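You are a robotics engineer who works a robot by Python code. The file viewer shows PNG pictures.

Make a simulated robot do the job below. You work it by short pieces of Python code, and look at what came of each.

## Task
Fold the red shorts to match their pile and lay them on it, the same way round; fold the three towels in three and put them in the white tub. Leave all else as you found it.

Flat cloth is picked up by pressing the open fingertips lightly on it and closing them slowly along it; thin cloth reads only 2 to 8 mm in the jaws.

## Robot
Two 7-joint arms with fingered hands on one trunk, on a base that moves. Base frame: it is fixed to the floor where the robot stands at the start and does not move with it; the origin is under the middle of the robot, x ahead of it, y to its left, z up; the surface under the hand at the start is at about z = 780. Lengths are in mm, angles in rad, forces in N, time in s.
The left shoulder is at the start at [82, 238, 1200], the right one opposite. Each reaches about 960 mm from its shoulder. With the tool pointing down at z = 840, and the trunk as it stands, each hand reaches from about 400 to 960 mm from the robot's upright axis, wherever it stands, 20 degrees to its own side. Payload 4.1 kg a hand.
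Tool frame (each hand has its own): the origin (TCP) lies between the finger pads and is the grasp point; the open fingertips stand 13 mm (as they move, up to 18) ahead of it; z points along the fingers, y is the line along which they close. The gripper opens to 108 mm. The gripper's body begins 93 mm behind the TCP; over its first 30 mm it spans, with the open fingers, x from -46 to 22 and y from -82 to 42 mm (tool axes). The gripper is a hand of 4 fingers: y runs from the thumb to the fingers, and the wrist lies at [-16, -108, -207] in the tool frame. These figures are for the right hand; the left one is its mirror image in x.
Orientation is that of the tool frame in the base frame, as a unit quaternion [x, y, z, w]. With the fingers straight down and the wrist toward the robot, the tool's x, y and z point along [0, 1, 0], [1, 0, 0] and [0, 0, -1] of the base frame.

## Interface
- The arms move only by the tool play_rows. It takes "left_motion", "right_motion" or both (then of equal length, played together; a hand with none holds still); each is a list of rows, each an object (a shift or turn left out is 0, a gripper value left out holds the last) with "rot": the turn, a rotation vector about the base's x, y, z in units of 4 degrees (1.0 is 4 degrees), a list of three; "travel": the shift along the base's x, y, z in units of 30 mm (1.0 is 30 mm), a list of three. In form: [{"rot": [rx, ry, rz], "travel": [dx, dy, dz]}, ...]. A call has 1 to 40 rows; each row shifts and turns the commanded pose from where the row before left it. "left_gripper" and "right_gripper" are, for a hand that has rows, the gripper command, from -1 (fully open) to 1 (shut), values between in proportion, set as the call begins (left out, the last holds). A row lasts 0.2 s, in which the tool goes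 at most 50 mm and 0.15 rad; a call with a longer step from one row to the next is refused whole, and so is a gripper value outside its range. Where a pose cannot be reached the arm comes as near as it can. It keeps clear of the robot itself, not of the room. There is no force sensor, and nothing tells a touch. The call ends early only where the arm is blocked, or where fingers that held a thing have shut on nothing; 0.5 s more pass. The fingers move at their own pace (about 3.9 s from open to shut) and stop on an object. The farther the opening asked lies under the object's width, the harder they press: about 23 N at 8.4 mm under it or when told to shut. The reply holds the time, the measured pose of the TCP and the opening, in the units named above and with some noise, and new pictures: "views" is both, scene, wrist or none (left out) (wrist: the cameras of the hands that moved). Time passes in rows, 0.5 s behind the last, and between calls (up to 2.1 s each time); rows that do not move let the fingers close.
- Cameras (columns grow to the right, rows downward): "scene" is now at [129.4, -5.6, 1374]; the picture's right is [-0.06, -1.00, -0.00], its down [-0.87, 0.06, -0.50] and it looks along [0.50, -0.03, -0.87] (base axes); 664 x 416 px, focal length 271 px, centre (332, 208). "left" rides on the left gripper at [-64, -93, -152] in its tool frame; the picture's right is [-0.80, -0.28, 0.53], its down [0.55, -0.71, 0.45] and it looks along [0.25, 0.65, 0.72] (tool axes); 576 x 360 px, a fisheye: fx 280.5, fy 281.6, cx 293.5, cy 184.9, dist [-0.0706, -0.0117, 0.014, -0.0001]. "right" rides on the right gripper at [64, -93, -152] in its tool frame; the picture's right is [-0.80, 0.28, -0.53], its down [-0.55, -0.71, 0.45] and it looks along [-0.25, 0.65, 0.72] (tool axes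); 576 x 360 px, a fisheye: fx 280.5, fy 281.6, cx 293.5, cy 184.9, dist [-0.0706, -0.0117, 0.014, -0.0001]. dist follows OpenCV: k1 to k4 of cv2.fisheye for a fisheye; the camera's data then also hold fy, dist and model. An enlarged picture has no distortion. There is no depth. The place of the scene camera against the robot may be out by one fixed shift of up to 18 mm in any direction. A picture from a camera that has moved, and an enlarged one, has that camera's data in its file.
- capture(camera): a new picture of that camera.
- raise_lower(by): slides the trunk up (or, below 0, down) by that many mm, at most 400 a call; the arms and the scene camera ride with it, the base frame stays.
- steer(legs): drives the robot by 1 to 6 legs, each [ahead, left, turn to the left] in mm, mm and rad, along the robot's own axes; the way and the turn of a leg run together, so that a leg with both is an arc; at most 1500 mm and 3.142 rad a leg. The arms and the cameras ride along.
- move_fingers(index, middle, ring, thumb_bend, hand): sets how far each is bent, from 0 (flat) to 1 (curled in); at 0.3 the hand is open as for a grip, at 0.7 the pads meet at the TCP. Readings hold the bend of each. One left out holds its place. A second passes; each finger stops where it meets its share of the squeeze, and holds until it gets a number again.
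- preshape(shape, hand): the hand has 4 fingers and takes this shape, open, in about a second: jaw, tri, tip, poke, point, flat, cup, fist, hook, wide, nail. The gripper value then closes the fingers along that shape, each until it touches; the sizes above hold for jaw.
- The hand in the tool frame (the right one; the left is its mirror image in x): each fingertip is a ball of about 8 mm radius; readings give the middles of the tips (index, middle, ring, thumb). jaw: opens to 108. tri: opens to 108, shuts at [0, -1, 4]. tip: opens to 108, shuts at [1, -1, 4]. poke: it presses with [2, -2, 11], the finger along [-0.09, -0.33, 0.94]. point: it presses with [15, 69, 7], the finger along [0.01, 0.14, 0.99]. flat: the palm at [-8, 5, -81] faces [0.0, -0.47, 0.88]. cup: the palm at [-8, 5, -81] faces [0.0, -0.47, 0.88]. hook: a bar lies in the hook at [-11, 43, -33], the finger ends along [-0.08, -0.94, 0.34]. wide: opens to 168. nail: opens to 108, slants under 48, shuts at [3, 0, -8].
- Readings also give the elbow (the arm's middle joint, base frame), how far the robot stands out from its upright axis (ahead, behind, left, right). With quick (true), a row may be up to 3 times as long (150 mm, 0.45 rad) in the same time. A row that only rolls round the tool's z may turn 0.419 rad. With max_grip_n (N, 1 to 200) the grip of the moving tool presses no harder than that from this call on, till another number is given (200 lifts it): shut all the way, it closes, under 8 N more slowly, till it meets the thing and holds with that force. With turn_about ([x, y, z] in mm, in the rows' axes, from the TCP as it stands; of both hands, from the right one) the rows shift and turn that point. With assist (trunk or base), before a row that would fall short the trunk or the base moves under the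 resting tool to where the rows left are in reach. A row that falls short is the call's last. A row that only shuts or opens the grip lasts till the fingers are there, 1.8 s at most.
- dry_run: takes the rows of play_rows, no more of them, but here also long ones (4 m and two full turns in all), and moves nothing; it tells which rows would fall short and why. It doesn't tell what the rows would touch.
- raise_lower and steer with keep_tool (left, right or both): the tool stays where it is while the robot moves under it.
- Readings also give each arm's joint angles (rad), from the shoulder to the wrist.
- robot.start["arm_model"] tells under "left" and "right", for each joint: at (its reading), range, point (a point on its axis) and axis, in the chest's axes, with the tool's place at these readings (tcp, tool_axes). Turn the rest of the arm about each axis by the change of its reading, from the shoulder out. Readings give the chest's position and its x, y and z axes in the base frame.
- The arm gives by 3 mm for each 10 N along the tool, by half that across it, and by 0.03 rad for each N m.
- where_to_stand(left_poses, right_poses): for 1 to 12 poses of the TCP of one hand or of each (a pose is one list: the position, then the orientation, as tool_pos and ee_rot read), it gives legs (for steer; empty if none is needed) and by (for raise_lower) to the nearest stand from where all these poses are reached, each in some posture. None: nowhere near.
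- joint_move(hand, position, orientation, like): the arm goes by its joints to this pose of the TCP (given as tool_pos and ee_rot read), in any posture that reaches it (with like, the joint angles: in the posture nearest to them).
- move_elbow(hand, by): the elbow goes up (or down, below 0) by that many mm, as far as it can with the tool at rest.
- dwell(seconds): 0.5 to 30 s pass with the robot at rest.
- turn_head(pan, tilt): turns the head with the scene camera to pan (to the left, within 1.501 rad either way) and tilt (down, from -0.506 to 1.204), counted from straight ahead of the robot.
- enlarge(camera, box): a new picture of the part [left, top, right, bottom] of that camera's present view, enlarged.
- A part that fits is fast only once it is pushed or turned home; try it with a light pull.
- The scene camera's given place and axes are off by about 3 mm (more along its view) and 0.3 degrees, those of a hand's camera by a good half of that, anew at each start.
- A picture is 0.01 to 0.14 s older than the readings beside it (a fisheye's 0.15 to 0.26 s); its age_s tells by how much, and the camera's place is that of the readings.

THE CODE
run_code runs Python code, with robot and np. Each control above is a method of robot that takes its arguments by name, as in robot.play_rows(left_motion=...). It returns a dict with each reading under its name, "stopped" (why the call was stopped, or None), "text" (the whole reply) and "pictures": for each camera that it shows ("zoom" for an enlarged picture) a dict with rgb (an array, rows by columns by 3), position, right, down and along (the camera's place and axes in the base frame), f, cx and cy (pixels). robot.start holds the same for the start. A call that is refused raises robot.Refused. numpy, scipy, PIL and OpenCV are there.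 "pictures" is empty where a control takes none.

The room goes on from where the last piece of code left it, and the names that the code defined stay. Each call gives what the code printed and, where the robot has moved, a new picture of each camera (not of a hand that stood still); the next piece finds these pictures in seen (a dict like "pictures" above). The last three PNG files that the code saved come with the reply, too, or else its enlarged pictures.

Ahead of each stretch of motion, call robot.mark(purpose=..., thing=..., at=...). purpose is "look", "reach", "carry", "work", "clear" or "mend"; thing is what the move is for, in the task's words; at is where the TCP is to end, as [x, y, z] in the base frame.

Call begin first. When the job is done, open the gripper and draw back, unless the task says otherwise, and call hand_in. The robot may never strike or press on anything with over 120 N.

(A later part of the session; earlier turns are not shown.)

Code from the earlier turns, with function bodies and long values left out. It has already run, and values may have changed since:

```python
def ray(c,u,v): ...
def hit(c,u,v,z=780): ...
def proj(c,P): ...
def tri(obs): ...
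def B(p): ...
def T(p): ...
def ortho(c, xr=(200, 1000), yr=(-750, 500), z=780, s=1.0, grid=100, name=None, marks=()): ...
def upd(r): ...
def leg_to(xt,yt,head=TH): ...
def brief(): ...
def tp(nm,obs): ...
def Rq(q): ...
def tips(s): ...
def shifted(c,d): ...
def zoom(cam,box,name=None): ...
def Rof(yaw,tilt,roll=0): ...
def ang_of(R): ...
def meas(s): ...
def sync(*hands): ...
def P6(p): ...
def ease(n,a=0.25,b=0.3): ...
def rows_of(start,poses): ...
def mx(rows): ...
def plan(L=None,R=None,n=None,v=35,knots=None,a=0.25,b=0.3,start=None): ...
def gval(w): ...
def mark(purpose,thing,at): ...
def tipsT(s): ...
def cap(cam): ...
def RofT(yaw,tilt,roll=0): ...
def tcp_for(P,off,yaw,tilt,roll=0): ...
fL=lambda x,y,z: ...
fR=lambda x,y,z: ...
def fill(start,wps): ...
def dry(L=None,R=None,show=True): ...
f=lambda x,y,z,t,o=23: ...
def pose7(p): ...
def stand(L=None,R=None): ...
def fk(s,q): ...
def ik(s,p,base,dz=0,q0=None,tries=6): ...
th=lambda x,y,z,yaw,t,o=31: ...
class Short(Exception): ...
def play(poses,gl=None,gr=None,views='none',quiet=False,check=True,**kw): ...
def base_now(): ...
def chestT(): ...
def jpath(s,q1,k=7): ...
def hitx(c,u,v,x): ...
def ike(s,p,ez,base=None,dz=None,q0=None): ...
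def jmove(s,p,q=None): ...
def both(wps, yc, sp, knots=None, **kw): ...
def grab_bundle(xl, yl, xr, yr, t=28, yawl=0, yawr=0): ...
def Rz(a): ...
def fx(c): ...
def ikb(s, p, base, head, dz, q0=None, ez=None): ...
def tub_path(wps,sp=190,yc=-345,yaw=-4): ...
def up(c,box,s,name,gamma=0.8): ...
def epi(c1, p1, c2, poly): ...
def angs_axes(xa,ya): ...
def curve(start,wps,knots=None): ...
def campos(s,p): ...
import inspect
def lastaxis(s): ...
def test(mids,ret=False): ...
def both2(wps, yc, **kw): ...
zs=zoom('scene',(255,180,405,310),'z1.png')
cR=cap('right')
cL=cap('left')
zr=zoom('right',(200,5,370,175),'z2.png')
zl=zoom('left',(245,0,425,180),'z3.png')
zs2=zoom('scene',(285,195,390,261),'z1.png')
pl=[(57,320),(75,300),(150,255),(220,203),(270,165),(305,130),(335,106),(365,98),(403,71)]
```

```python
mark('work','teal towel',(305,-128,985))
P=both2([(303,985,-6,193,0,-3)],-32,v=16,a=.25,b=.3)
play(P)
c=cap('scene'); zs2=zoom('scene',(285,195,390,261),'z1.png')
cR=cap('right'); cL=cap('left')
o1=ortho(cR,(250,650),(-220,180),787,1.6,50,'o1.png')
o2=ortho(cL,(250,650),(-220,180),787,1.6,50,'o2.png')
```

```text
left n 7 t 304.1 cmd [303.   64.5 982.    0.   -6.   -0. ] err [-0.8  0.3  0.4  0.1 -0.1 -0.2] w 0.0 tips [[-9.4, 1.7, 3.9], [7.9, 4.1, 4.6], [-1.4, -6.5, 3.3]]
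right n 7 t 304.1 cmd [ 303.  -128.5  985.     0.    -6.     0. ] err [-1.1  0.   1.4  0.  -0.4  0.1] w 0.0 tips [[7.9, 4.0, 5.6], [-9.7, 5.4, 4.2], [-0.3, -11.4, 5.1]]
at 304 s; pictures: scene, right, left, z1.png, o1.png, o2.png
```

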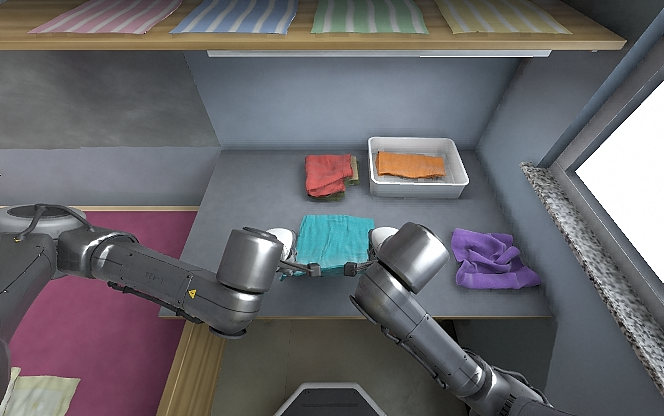

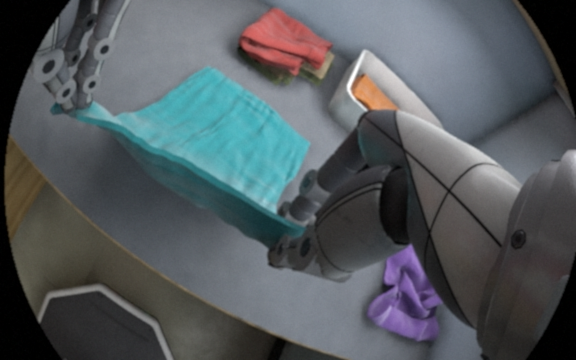

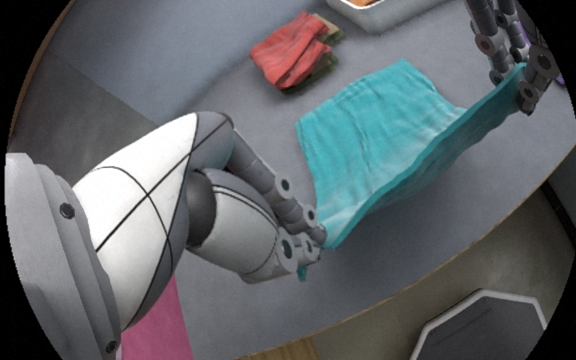

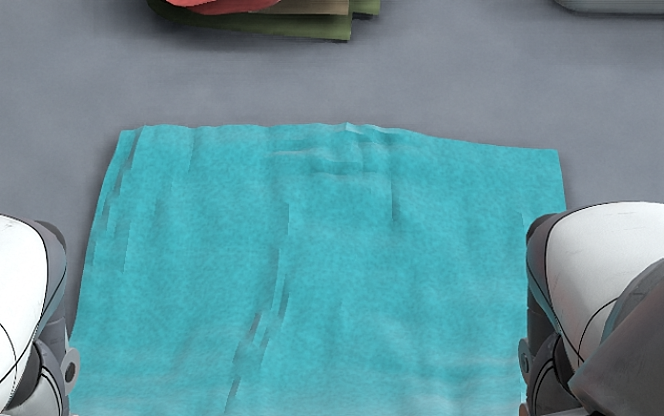

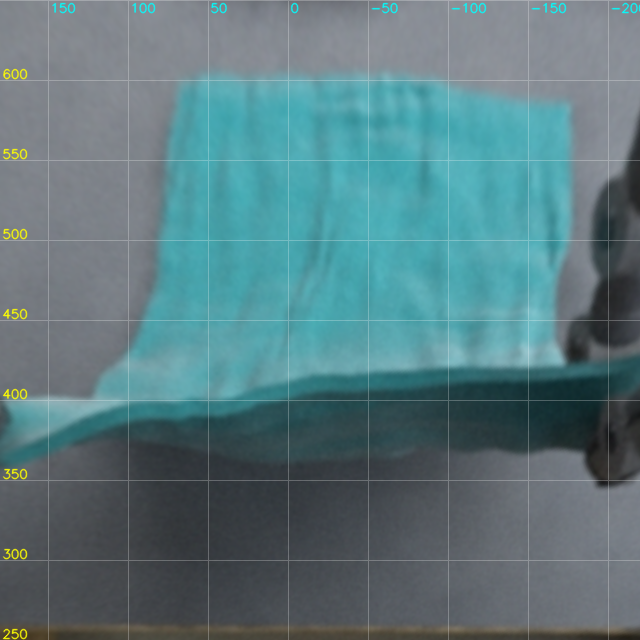

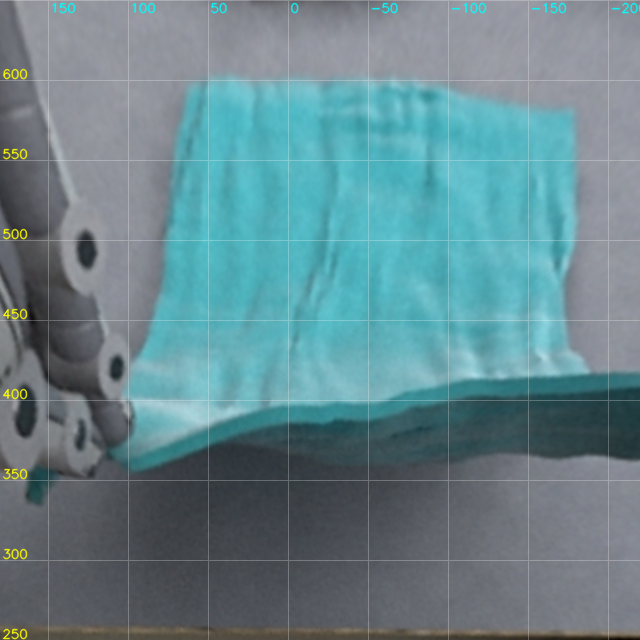

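```python
mark('work','teal towel',(400,-139,810))
def both3(wps,**kw):
    # wps: (x,z,tilt,spacing,yc,dxL,dzL)
    L=[(w[0]+w[5],w[4]+w[3]/2,w[1]+w[6],0,w[2],0) for w in wps]; R=[(w[0],w[4]-w[3]/2,w[1],0,w[2],0) for w in wps]
    return plan(L=L,R=R,**kw)
P=both3([(290,950,-9,193,-35,0,-6),(300,915,-14,194,-38,0,-9),(332,886,-25,194,-40,-2,-8),(367,850,-37,195,-42,-5,-5),(398,810,-46,195,-43,-8,0)],v=18,a=.2,b=.25)
play(P)
print(brief())
c=cap('scene'); zs2=zoom('scene',(265,205,405,305),'z1.png')
cR=cap('right'); cL=cap('left')
o1=ortho(cR,(250,650),(-220,180),792,1.6,50,'o1.png')
o2=ortho(cL,(250,650),(-220,180),792,1.6,50,'o2.png')
```

```text
left n 17 t 308.4 cmd [390.   54.5 810.   -0.  -46.   -0. ] err [ 0.  -1.   0.5 -0.2  0.2 -0.3] w 0.0 tips [[-9.4, 1.7, 3.9], [7.8, 3.4, 6.4], [-1.8, -6.3, 3.1]]
right n 17 t 308.4 cmd [ 398.  -140.5  810.     0.   -46.     0. ] err [-1.4 -0.3  0.8  0.1 -0.2 -0.1] w 0.0 tips [[7.9, 4.0, 5.6], [-9.7, 5.4, 4.2], [-0.3, -11.4, 5.1]]
t 308.4 stopped None base(T) [-108.  -22.] head 0.002 chest z 1354.2
left T [390.   53.5 810.5] w 0.0 elbow [ 286.  337. 1167.] q [0.93, 0.536, -1.447, 1.567, 1.183, -1.281, 1.244]
right T [ 396.6 -140.8  810.8] w 0.0 elbow [ 163. -312. 1028.] q [0.461, 0.222, -0.614, 1.47, 0.552, -1.815, 0.723]
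None
at 309 s; pictures: scene, right, left, z1.png, o1.png, o2.png
```

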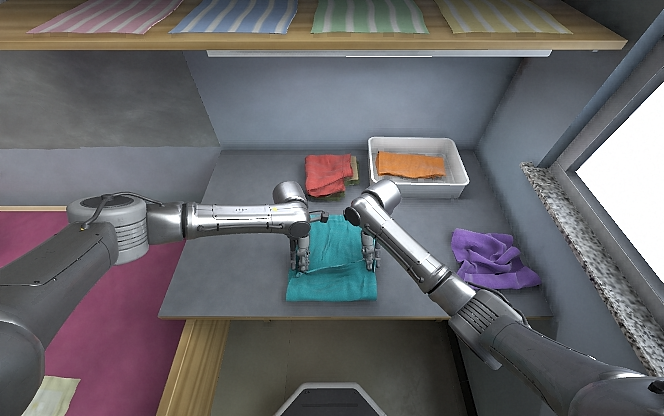

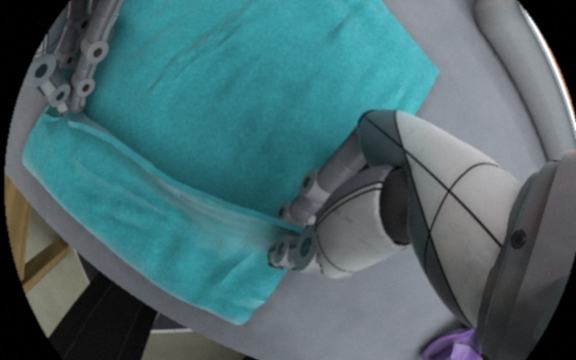

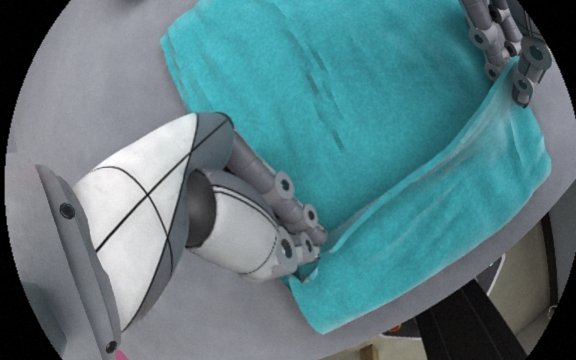

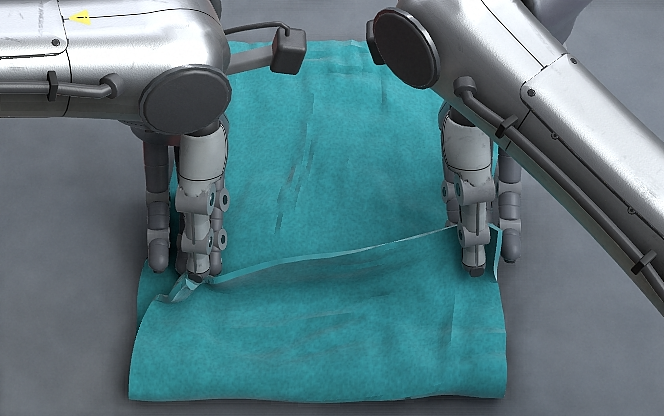

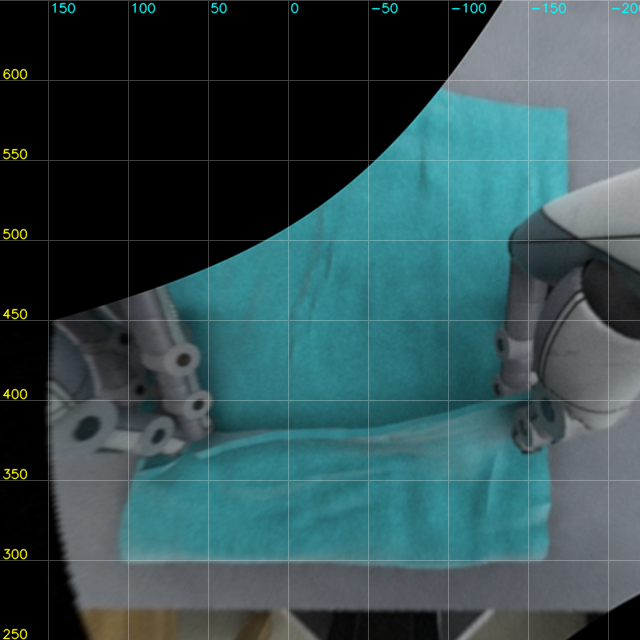

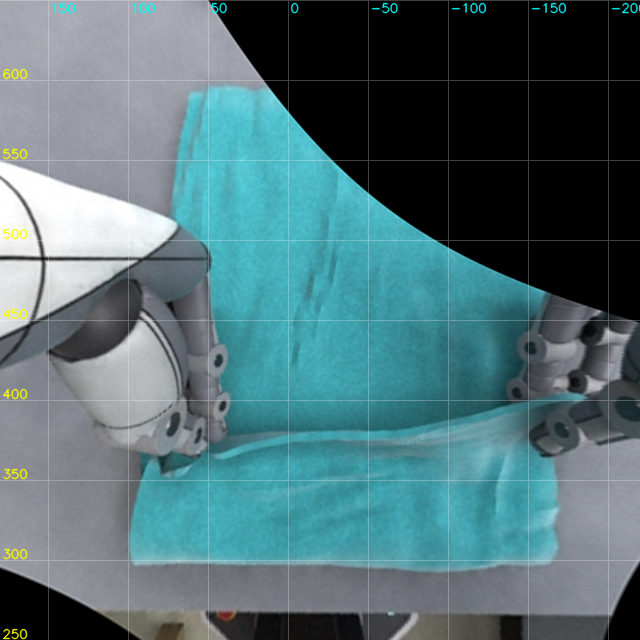

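```python
mark('work','teal towel',(422,-142,810))
play(plan(L=[(432,53,810,0,-46,0)],R=[(422,-142,810,0,-46,0)],v=13))
c=cap('scene'); zs2=zoom('scene',(265,205,405,305),'z1.png')
cR=cap('right'); cL=cap('left')
o1=ortho(cR,(250,650),(-220,180),795,1.6,50,'o1.png')
zz=zoom('right',(20,60,140,180),'z2.png')
```

```text
left n 5 t 310.2 cmd [432.  53. 810.  -0. -46.  -0.] err [-0.1 -1.2  0.2 -0.2  0.3 -0.2] w 0.0 tips [[-9.4, 1.7, 3.9], [7.8, 3.4, 6.4], [-1.8, -6.3, 3.1]]
right n 5 t 310.2 cmd [ 422. -142.  810.   -0.  -46.   -0.] err [-0.7 -0.3  0.8  0.1 -0.2 -0.1] w 0.0 tips [[7.9, 4.0, 5.6], [-9.7, 5.4, 4.2], [-0.3, -11.4, 5.1]]
at 310 s; pictures: scene, right, left, z1.png, o1.png, z2.png
```

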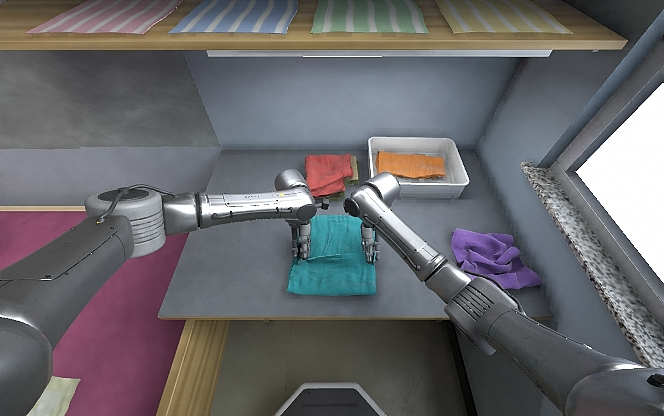

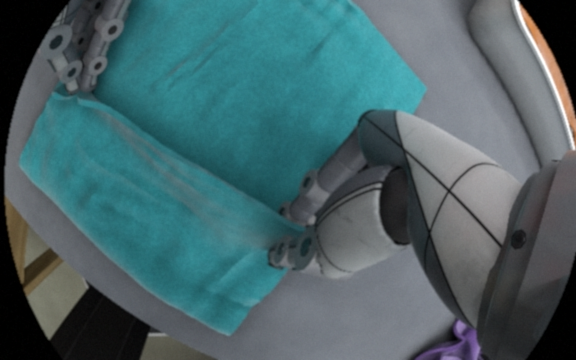

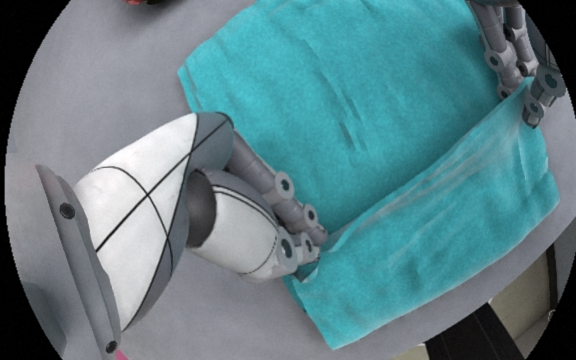

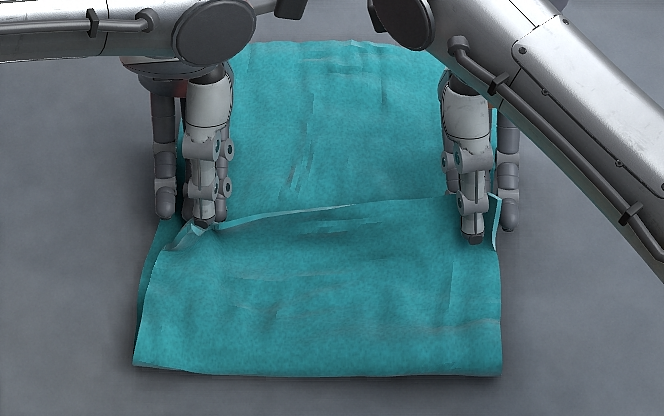

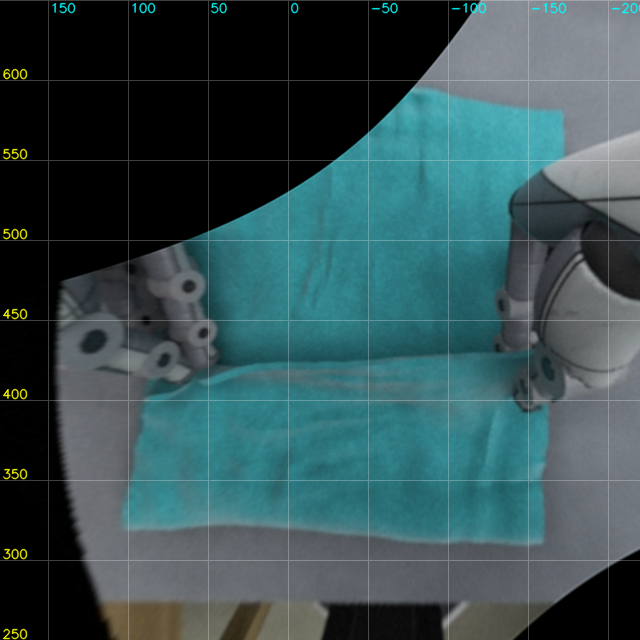

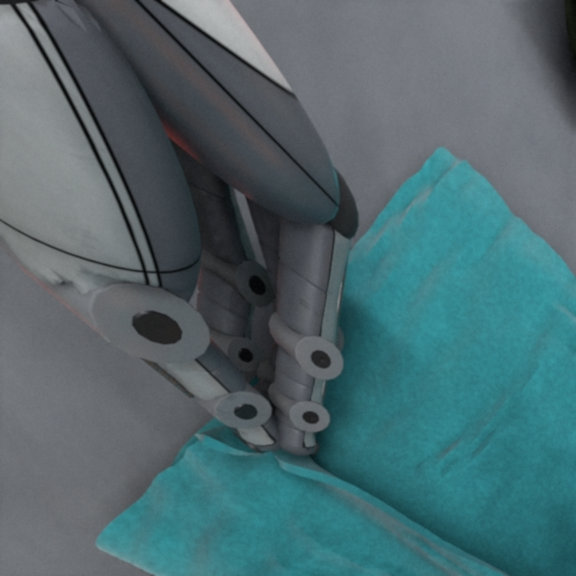

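```python
mark('clear','teal towel',(555,-146,835))
play(plan(L=[(435,53,818,0,-46,0)],R=[(425,-142,818,0,-46,0)],n=5),gl=26,gr=26)
mark('reach','teal towel',(572,-147,792))
play(plan(L=[(458,54,812,0,-24,0),(488,54,809,0,-10,0),(525,48,835,0,-6,0),(575,40,835,0,-4,0)],R=[(450,-142,812,0,-24,0),(480,-143,809,0,-10,0),(515,-145,835,0,-6,0),(563,-147,835,0,-4,0)],v=18),gl=31,gr=31)
c=cap('scene'); zs2=zoom('scene',(265,205,405,305),'z1.png')
cR=cap('right'); cL=cap('left')
o1=ortho(cR,(300,700),(-240,160),787,1.6,50,'o1.png',marks=())
o2=ortho(cL,(300,700),(-240,160),787,1.6,50,'o2.png',marks=())
```

```text
left n 5 t 311.6 cmd [435.  53. 818.  -0. -46.  -0.] err [-0.2 -1.4 -0.1 -0.2  0.3 -0.2] w 24.8 tips [[-8.4, 21.9, 5.4], [9.3, 21.0, 4.3], [1.9, -22.3, 3.6]]
right n 5 t 311.6 cmd [ 425. -142.  818.   -0.  -46.   -0.] err [-0.9 -0.5  0.9  0.1 -0.2 -0.1] w 26.8 tips [[9.0, 20.8, 3.4], [-9.6, 21.2, 5.1], [-1.0, -22.4, 3.1]]
left n 17 t 315.6 cmd [575.  40. 835.   0.  -4.  -0.] err [-0.7 -1.4  0.1 -0.  -0.1  0. ] w 29.6 tips [[-8.2, 22.4, 5.1], [8.9, 23.5, 4.6], [1.2, -23.9, 2.9]]
right n 17 t 315.6 cmd [ 563. -147.  835.    0.   -4.    0.] err [-0.8 -0.8  0.9  0.2 -0.3 -0.2] w 31.2 tips [[8.9, 23.4, 3.4], [-9.9, 22.8, 4.2], [-0.6, -23.9, 3.2]]
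at 316 s; pictures: scene, right, left, z1.png, o1.png, o2.png
```

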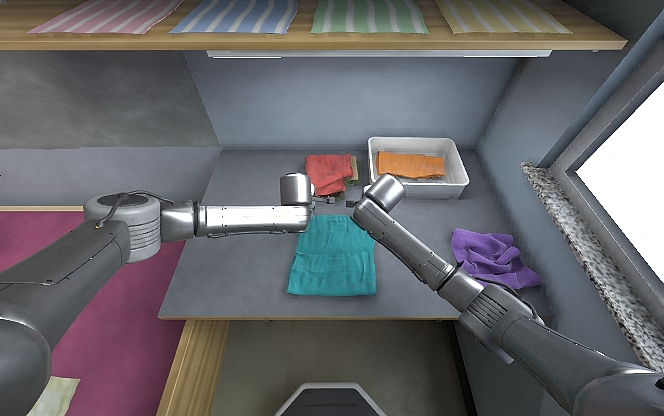

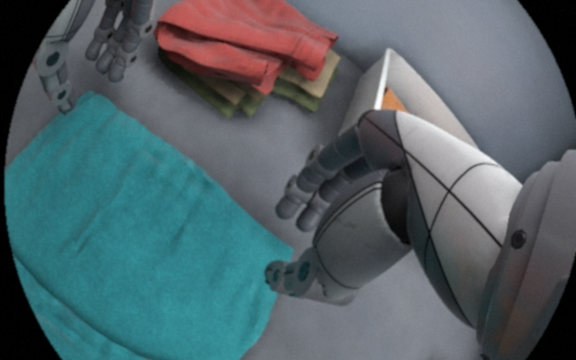

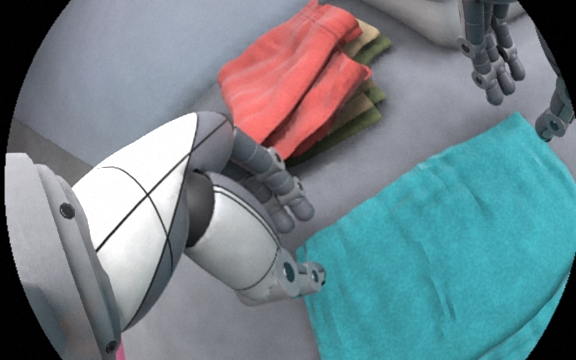

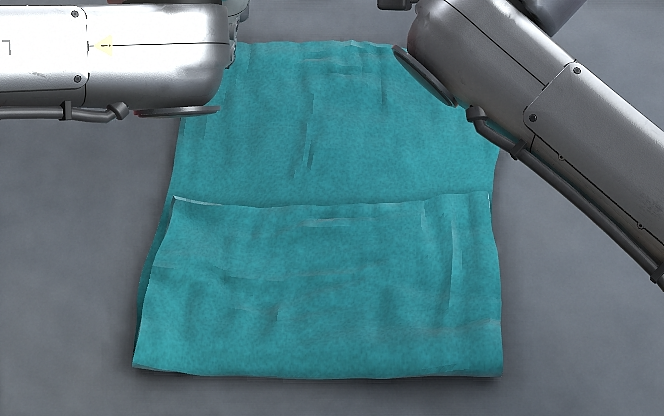

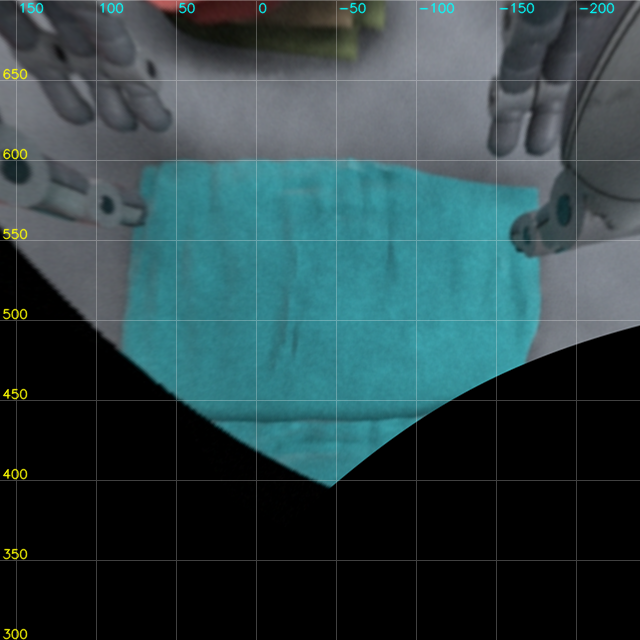

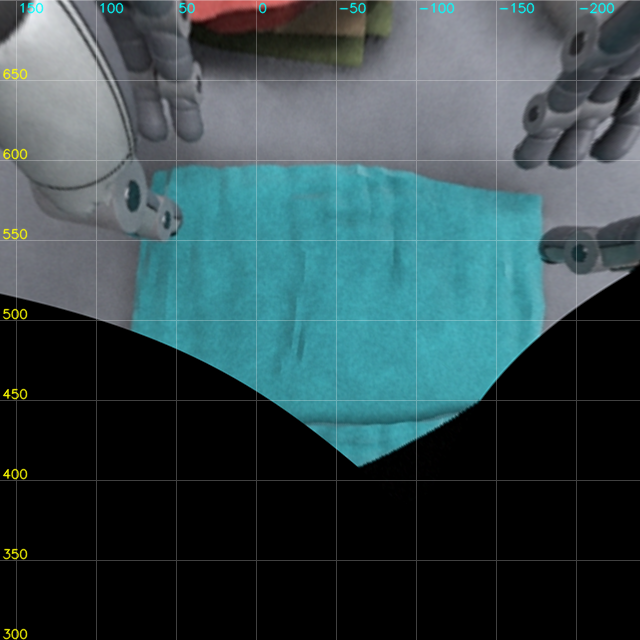

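```python
mark('reach','teal towel',(571,-150,792))
a=(585,41,792,0,-3,0); b=(571,-150,792,0,-3,0)
play(plan(L=[(583,41,812,0,-3,0),a],R=[(569,-149,812,0,-3,0),b],v=13,b=0.45))
play({'left':np.array([a]*7,float),'right':np.array([b]*7,float)},gl=0,gr=0)
mark('work','teal towel',(345,-131,821))
play(plan(L=[(570,42,812,0,-1,0),(545,44,845,0,3,0)],R=[(556,-149,812,0,-1,0),(531,-148,845,0,3,0)],v=16,b=0.15))
zr=zoom('right',(20,60,330,330),'z2.png'); zl=zoom('left',(270,30,576,330),'z3.png')
```

```text
left n 5 t 317.2 cmd [585.  41. 792.  -0.  -3.  -0.] err [-0.4 -1.2  2.1  0.1  0.2 -0. ] w 30.4 tips [[-8.5, 21.1, 4.3], [8.9, 23.5, 4.6], [1.4, -23.4, 2.9]]
right n 5 t 317.2 cmd [ 571. -150.  792.   -0.   -3.   -0.] err [-1.3 -0.7  2.3  0.2  0.1 -0.2] w 31.2 tips [[8.9, 23.4, 3.4], [-9.9, 22.8, 4.2], [-0.6, -23.9, 3.2]]
left n 7 t 320.7 cmd [585.  41. 792.   0.  -3.   0.] err [-1.3 -1.9  2.3  0.1 -0.  -0. ] w 0.0 tips [[-9.7, 2.1, 4.2], [8.2, 0.8, 5.2], [0.0, -12.1, 3.6]]
right n 7 t 320.7 cmd [ 571. -150.  792.    0.   -3.    0.] err [-1.6 -0.8  2.4  0.2  0.  -0.2] w 0.0 tips [[7.2, 1.0, 3.5], [-12.5, 0.7, 4.1], [-0.3, -15.1, 3.1]]
left n 6 t 323.1 cmd [545.  44. 845.  -0.   3.   0.] err [-0.7 -1.   0.   0.1 -0.2 -0.1] w 0.0 tips [[-9.7, 2.1, 4.2], [8.2, 0.8, 5.2], [0.0, -12.1, 3.6]]
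right n 6 t 323.1 cmd [ 531. -148.  845.   -0.    3.   -0.] err [-0.5 -0.1  1.   0.1 -0.1 -0.2] w 0.0 tips [[7.2, 1.0, 3.5], [-12.5, 0.7, 4.1], [-0.3, -13.9, 3.1]]
at 323 s; pictures: scene, right, left, z2.png, z3.png
```

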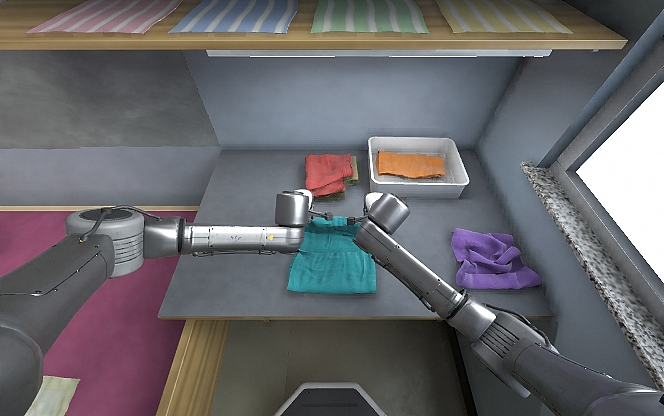

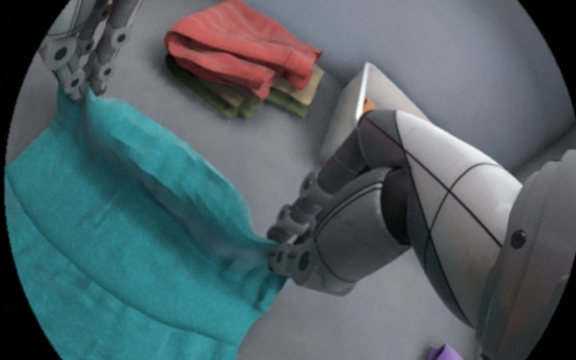

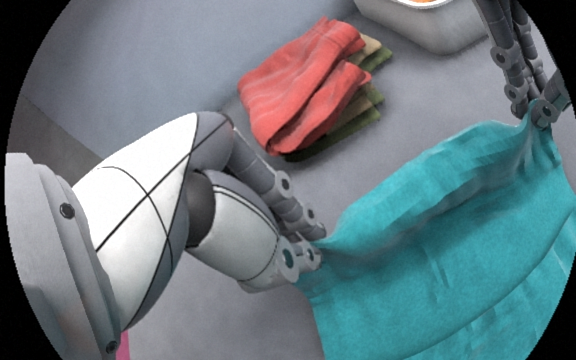

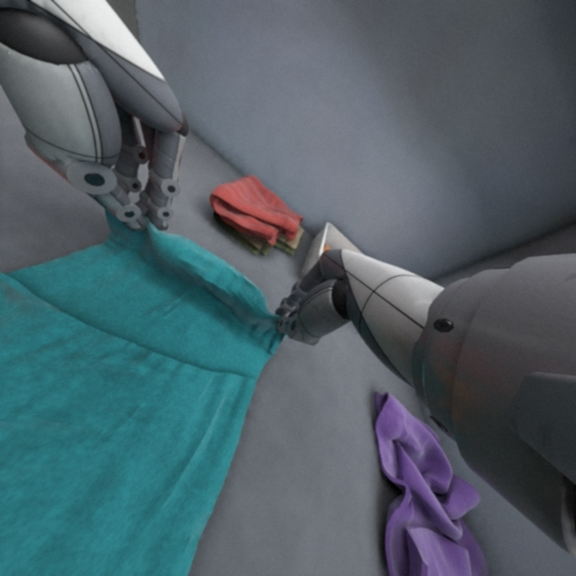

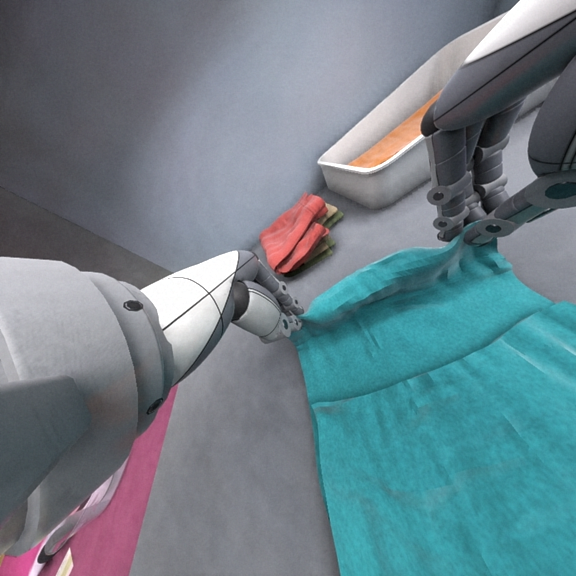

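```python
zs2=zoom('scene',(265,205,405,305),'z1.png')
print([T(hit(zs2,u,v,790)).round() for u,v in [(133,366),(320,378),(502,377)]])
cR=cap('right'); cL=cap('left')
```

```text
[array([322.,  93., 790.]), array([314., -35., 790.]), array([ 314., -158.,  790.])]
at 323 s; pictures: z1.png
```

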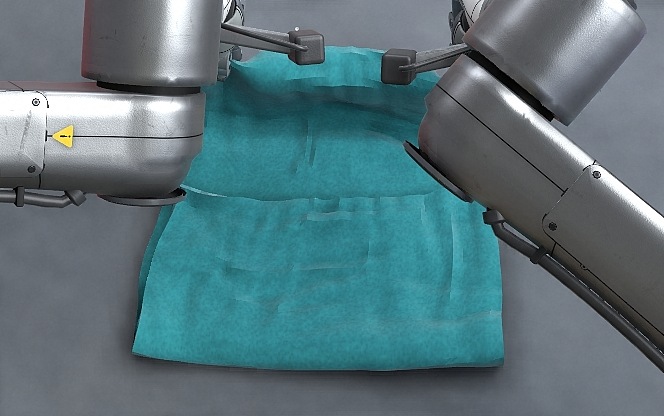

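```python
mark('work','teal towel',(354,-134,821))
P=both3([(478,890,14,194,-48,12,0),(442,897,22,195,-44,11,0),(395,866,34,197,-39,10,0),(354,822,43,198,-36,9,0)],v=18,a=.15,b=.3)
play(P)
print(brief())
c=cap('scene'); zs2=zoom('scene',(265,205,405,305),'z1.png')
cR=cap('right'); cL=cap('left')
o1=ortho(cR,(250,550),(-220,180),803,1.6,50,'o1.png')
o2=ortho(cL,(250,550),(-220,180),803,1.6,50,'o2.png')
```

```text
left n 17 t 327.0 cmd [363.  63. 822.   0.  43.  -0.] err [-0.9 -0.8  0.   0.4 -0.  -0.4] w 0.0 tips [[-9.7, 2.1, 4.2], [8.3, 2.7, 4.9], [-0.7, -11.5, 3.4]]
right n 17 t 327.0 cmd [ 354. -135.  822.    0.   43.    0.] err [-1.1 -0.1  1.9 -0.2 -0.1  0.1] w 0.0 tips [[8.0, 2.1, 4.0], [-12.5, 0.7, 4.1], [2.0, -12.3, 2.6]]
t 327.0 stopped None base(T) [-108.  -22.] head 0.002 chest z 1354.0
left T [362.1  62.2 822. ] w 0.0 elbow [ 142.  376. 1051.] q [0.48, 0.543, -1.766, 1.599, -0.962, -1.553, 2.157]
right T [ 352.9 -135.1  823.9] w 0.0 elbow [ -95. -377.  992.] q [-0.192, 0.37, -0.817, 1.595, -1.585, -0.766, 1.929]
None
at 327 s; pictures: scene, right, left, z1.png, o1.png, o2.png
```

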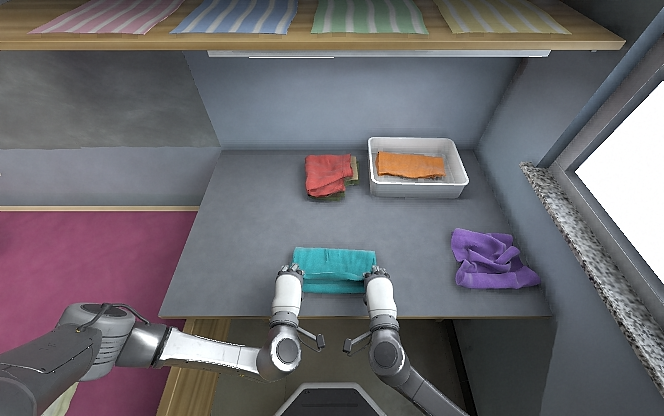

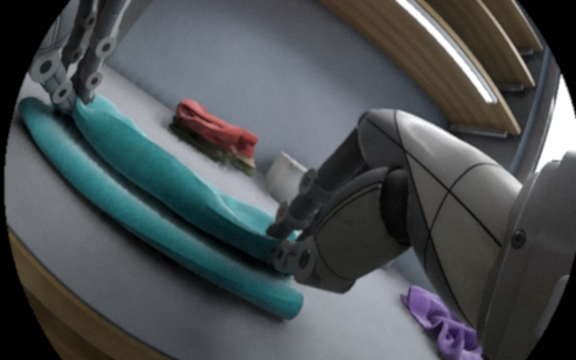

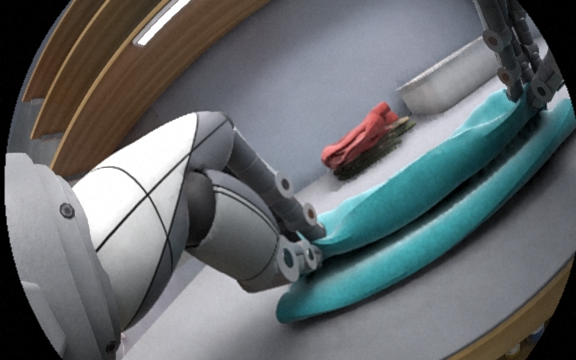

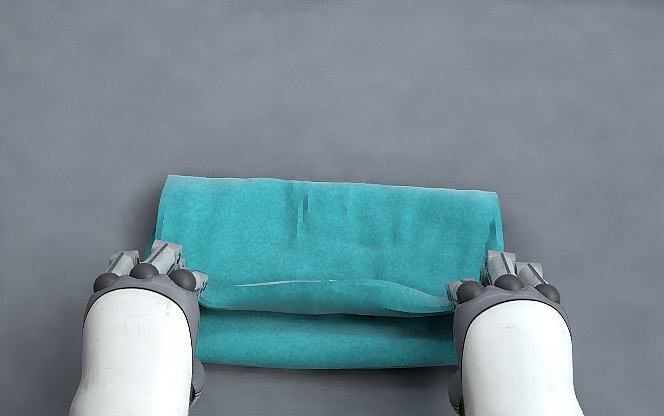

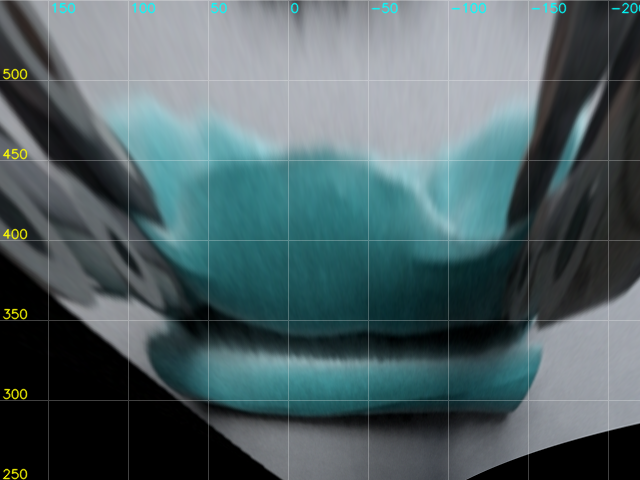

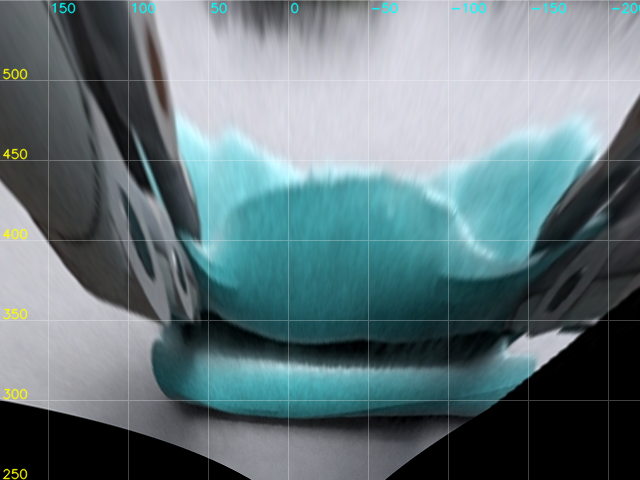

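```python
for u,v,z in [(168,176,800),(330,182,800),(497,193,800),(330,368,790),(330,314,805),(310,281,830)]:
    print((u,v),T(hit(zs2,u,v,z)).round())
zr=zoom('right',(60,80,300,320),'z2.png')
print(tipsT('left').round(),tipsT('right').round())
```

```text
(168, 176) [463.  79. 800.]
(330, 182) [458. -43. 800.]
(497, 193) [ 448. -167.  800.]
(330, 368) [319. -42. 790.]
(330, 314) [351. -42. 805.]
(310, 281) [364. -28. 830.]
[[367.  52. 820.]
 [367.  70. 820.]
 [362.  90. 822.]
 [356.  61. 812.]] [[ 357. -127.  822.]
 [ 356. -148.  821.]
 [ 353. -162.  823.]
 [ 346. -133.  814.]]
at 327 s; pictures: z2.png
```

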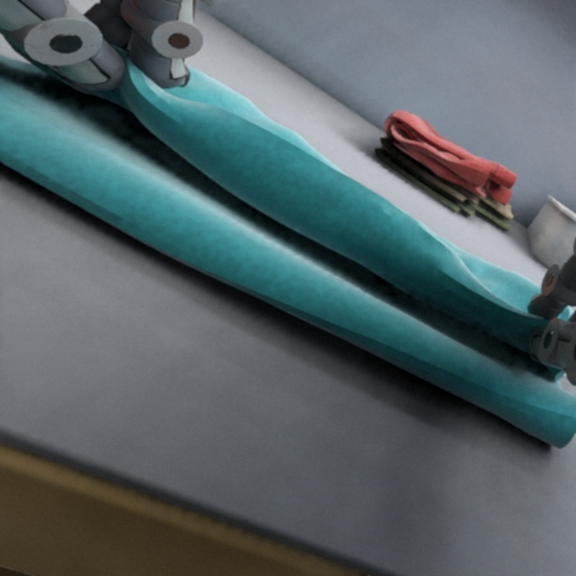

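```python
mark('clear','teal towel',(312,-130,842))
play(both3([(348,829,38,198,-36,9,0)],n=5),gl=26,gr=26)
play(both3([(325,820,22,196,-36,9,0),(302,818,14,192,-35,9,0),(299,830,16,190,-34,9,0),(310,842,20,188,-33,9,0)],v=13))
c=cap('scene'); zs2=zoom('scene',(265,225,405,315),'z1.png')
zr=zoom('right',(30,60,330,360),'z2.png'); zl=zoom('left',(260,40,576,360),'z3.png')
```

```text
left n 5 t 328.3 cmd [357.  63. 829.   0.  38.  -0.] err [-0.3 -0.6  0.2  0.2  0.3 -0.4] w 25.6 tips [[-8.4, 21.5, 5.6], [10.2, 20.9, 4.0], [0.6, -21.8, 3.3]]
right n 5 t 328.3 cmd [ 348. -135.  829.    0.   38.   -0.] err [-1.   0.   1.1 -0.1 -0.   0.1] w 26.4 tips [[8.4, 20.2, 3.9], [-10.0, 20.9, 4.3], [-0.7, -21.4, 2.9]]
left n 10 t 330.8 cmd [319.  61. 842.  -0.  20.   0.] err [-0.7 -0.9  0.2  0.1 -0.1 -0.2] w 25.6 tips [[-8.4, 21.5, 5.6], [9.9, 20.8, 3.8], [0.6, -21.8, 3.3]]
right n 10 t 330.8 cmd [ 310. -127.  842.    0.   20.    0.] err [-1.1  0.7  1.1 -0.1 -0.2  0. ] w 26.4 tips [[8.4, 20.2, 3.9], [-10.0, 20.9, 4.3], [-0.9, -21.2, 2.9]]
at 331 s; pictures: scene, right, left, z1.png, z2.png, z3.png
```

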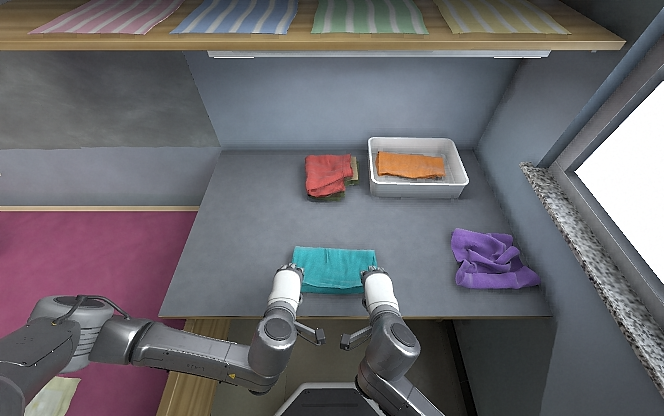

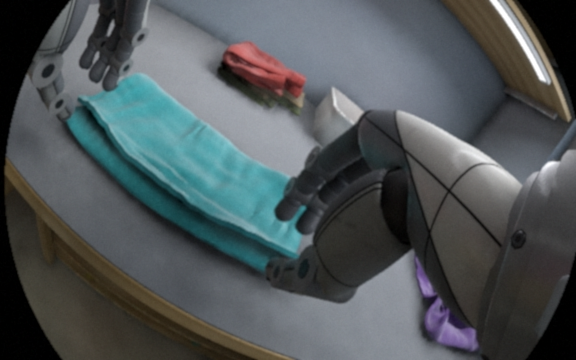

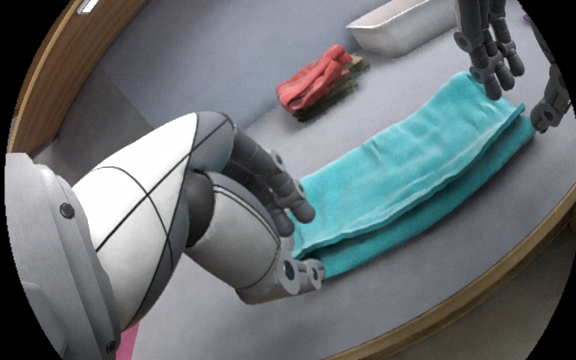

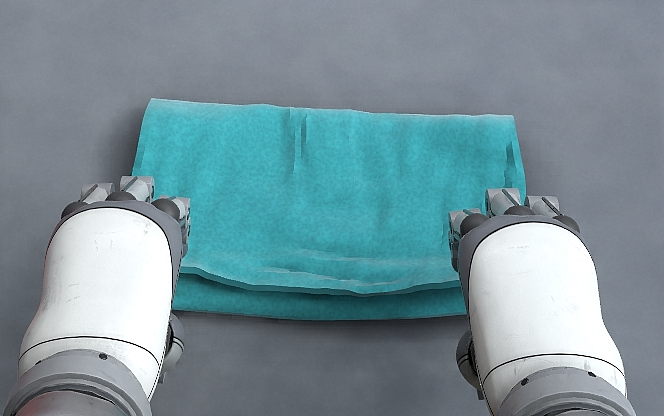

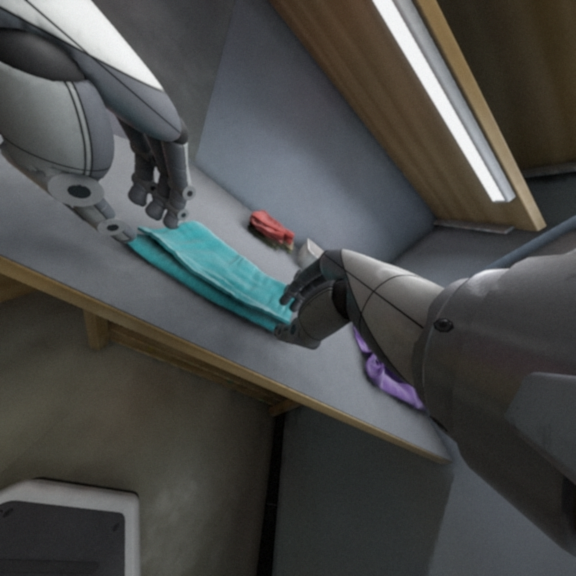

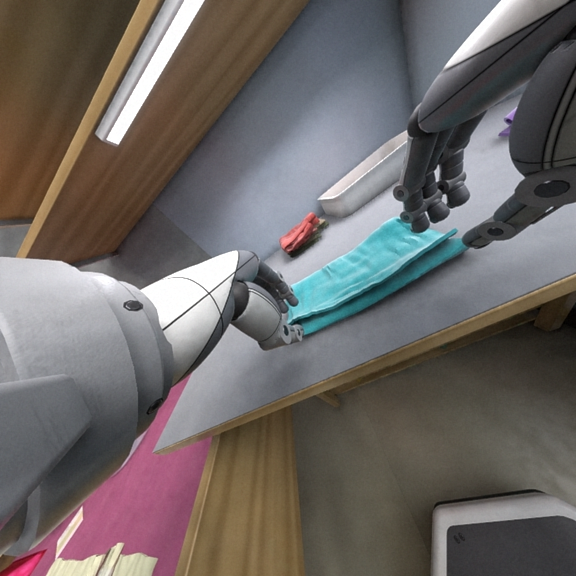

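```python
for u,v,z in [(150,99,800),(513,115,800),(180,312,790),(320,320,790),(460,315,790),(185,272,808),(360,295,808),(455,282,808)]:
    print((u,v),T(hit(zs2,u,v,z)).round())
cR=cap('right'); cL=cap('left')
z1=zoom('right',(50,75,130,155),'z1.png'); z2=zoom('left',(475,80,555,160),'z2.png')
```

```text
(150, 99) [467.  80. 800.]
(513, 115) [ 454. -166.  800.]
(180, 312) [322.  51. 790.]
(320, 320) [317. -35. 790.]
(460, 315) [ 320. -121.  790.]
(185, 272) [341.  47. 808.]
(360, 295) [326. -60. 808.]
(455, 282) [ 334. -118.  808.]
at 331 s; pictures: z1.png, z2.png
```

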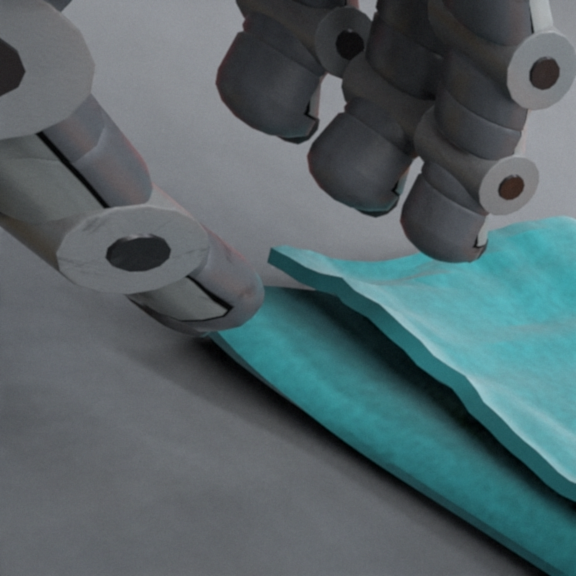

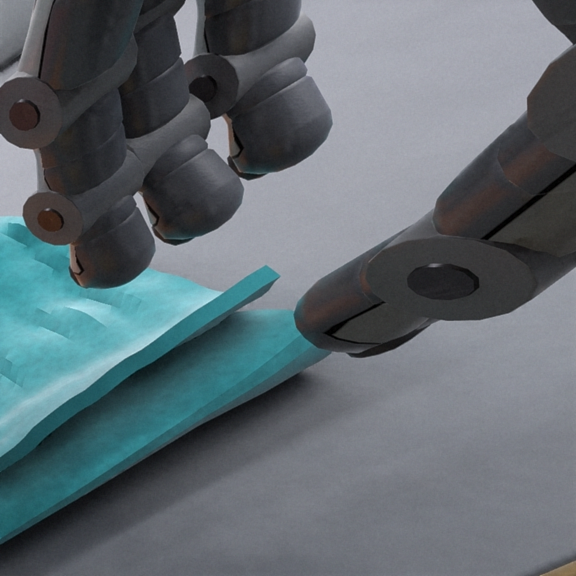

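```python
def grab_bundle2(xl,yl,xr,yr,t=28,d=28,o=44):
    a0=th(xl-13,yl,791,0,t,o/2+8); b0=th(xr-13,yr,791,0,t,o/2+8)
    a1=th(xl+1,yl,790,0,t,o/2+8); b1=th(xr+1,yr,790,0,t,o/2+8)
    a2=th(xl+d,yl,790,0,t,15); b2=th(xr+d,yr,790,0,t,15)
    up=np.r_[-3,0,16,0,0,0]
    print(a0.round(),a1.round(),a2.round())
    play(plan(L=[a0+up,a0,a1],R=[b0+up,b0,b1],v=12,b=0.3),gl=o,gr=o)
    p=plan(L=[a2],R=[b2],n=5,a=0.1,b=0.1)
    p={'left':np.vstack([p['left']]+[a2]*3),'right':np.vstack([p['right']]+[b2]*3)}
    play(p,gl=0,gr=0)
mark('reach','teal towel',(362,-127,797))
grab_bundle2(325,62,321,-127)
mark('carry','teal towel',(400,-127,875))
play(plan(L=[(376,62,835,0,27,0),(405,62,875,0,26,0)],R=[(373,-127,835,0,27,0),(404,-127,875,0,26,0)],v=18,b=0.15))
c=cap('scene'); zs2=zoom('scene',(265,205,405,305),'z1.png')
z1=zoom('right',(30,60,130,160),'z2.png'); z2=zoom('left',(465,50,565,150),'z3.png')
```

```text
[337.  62. 808.   0.  28.   0.] [351.  62. 807.   0.  28.   0.] [365.  62. 800.   0.  28.   0.]
left n 8 t 333.1 cmd [351.1  62.  806.7  -0.   28.   -0. ] err [-0.9 -1.6  0.6  0.3 -0.2 -0.3] w 42.4 tips [[-9.4, 28.9, 5.5], [9.9, 29.5, 4.0], [2.0, -31.0, 3.2]]
right n 8 t 333.1 cmd [ 347.1 -127.   806.7   -0.    28.     0. ] err [-0.8  0.1  1.2  0.  -0.3 -0.3] w 43.2 tips [[8.8, 29.0, 4.4], [-10.4, 28.6, 4.7], [-2.0, -29.6, 2.7]]
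left n 8 t 335.2 cmd [364.8  62.  799.7   0.   28.    0. ] err [-0.8 -0.8  1.3  0.3  0.  -0.3] w 0.0 tips [[-11.2, 3.2, 5.3], [9.5, 5.7, 5.6], [0.0, -12.6, 3.8]]
right n 8 t 335.2 cmd [ 360.8 -127.   799.7    0.    28.     0. ] err [ 0.5 -0.   2.7 -0.  -0.2 -0.2] w 1.2 tips [[9.0, 5.1, 4.6], [-9.8, 6.0, 5.9], [-0.2, -17.5, 4.0]]
left n 6 t 337.7 cmd [405.  62. 875.   0.  26.  -0.] err [ 0.1 -0.3  0.4  0.1  0.2 -0.4] w 0.0 tips [[-8.4, 3.4, 4.8], [9.7, 5.7, 4.7], [0.1, -11.6, 3.6]]
right n 6 t 337.7 cmd [ 404. -127.  875.    0.   26.   -0.] err [-0.3  0.1  1.2 -0.1  0.1 -0.1] w 0.0 tips [[9.9, 3.1, 4.8], [-9.8, 6.0, 5.9], [0.9, -15.2, 2.4]]
at 338 s; pictures: scene, right, left, z1.png, z2.png, z3.png
```

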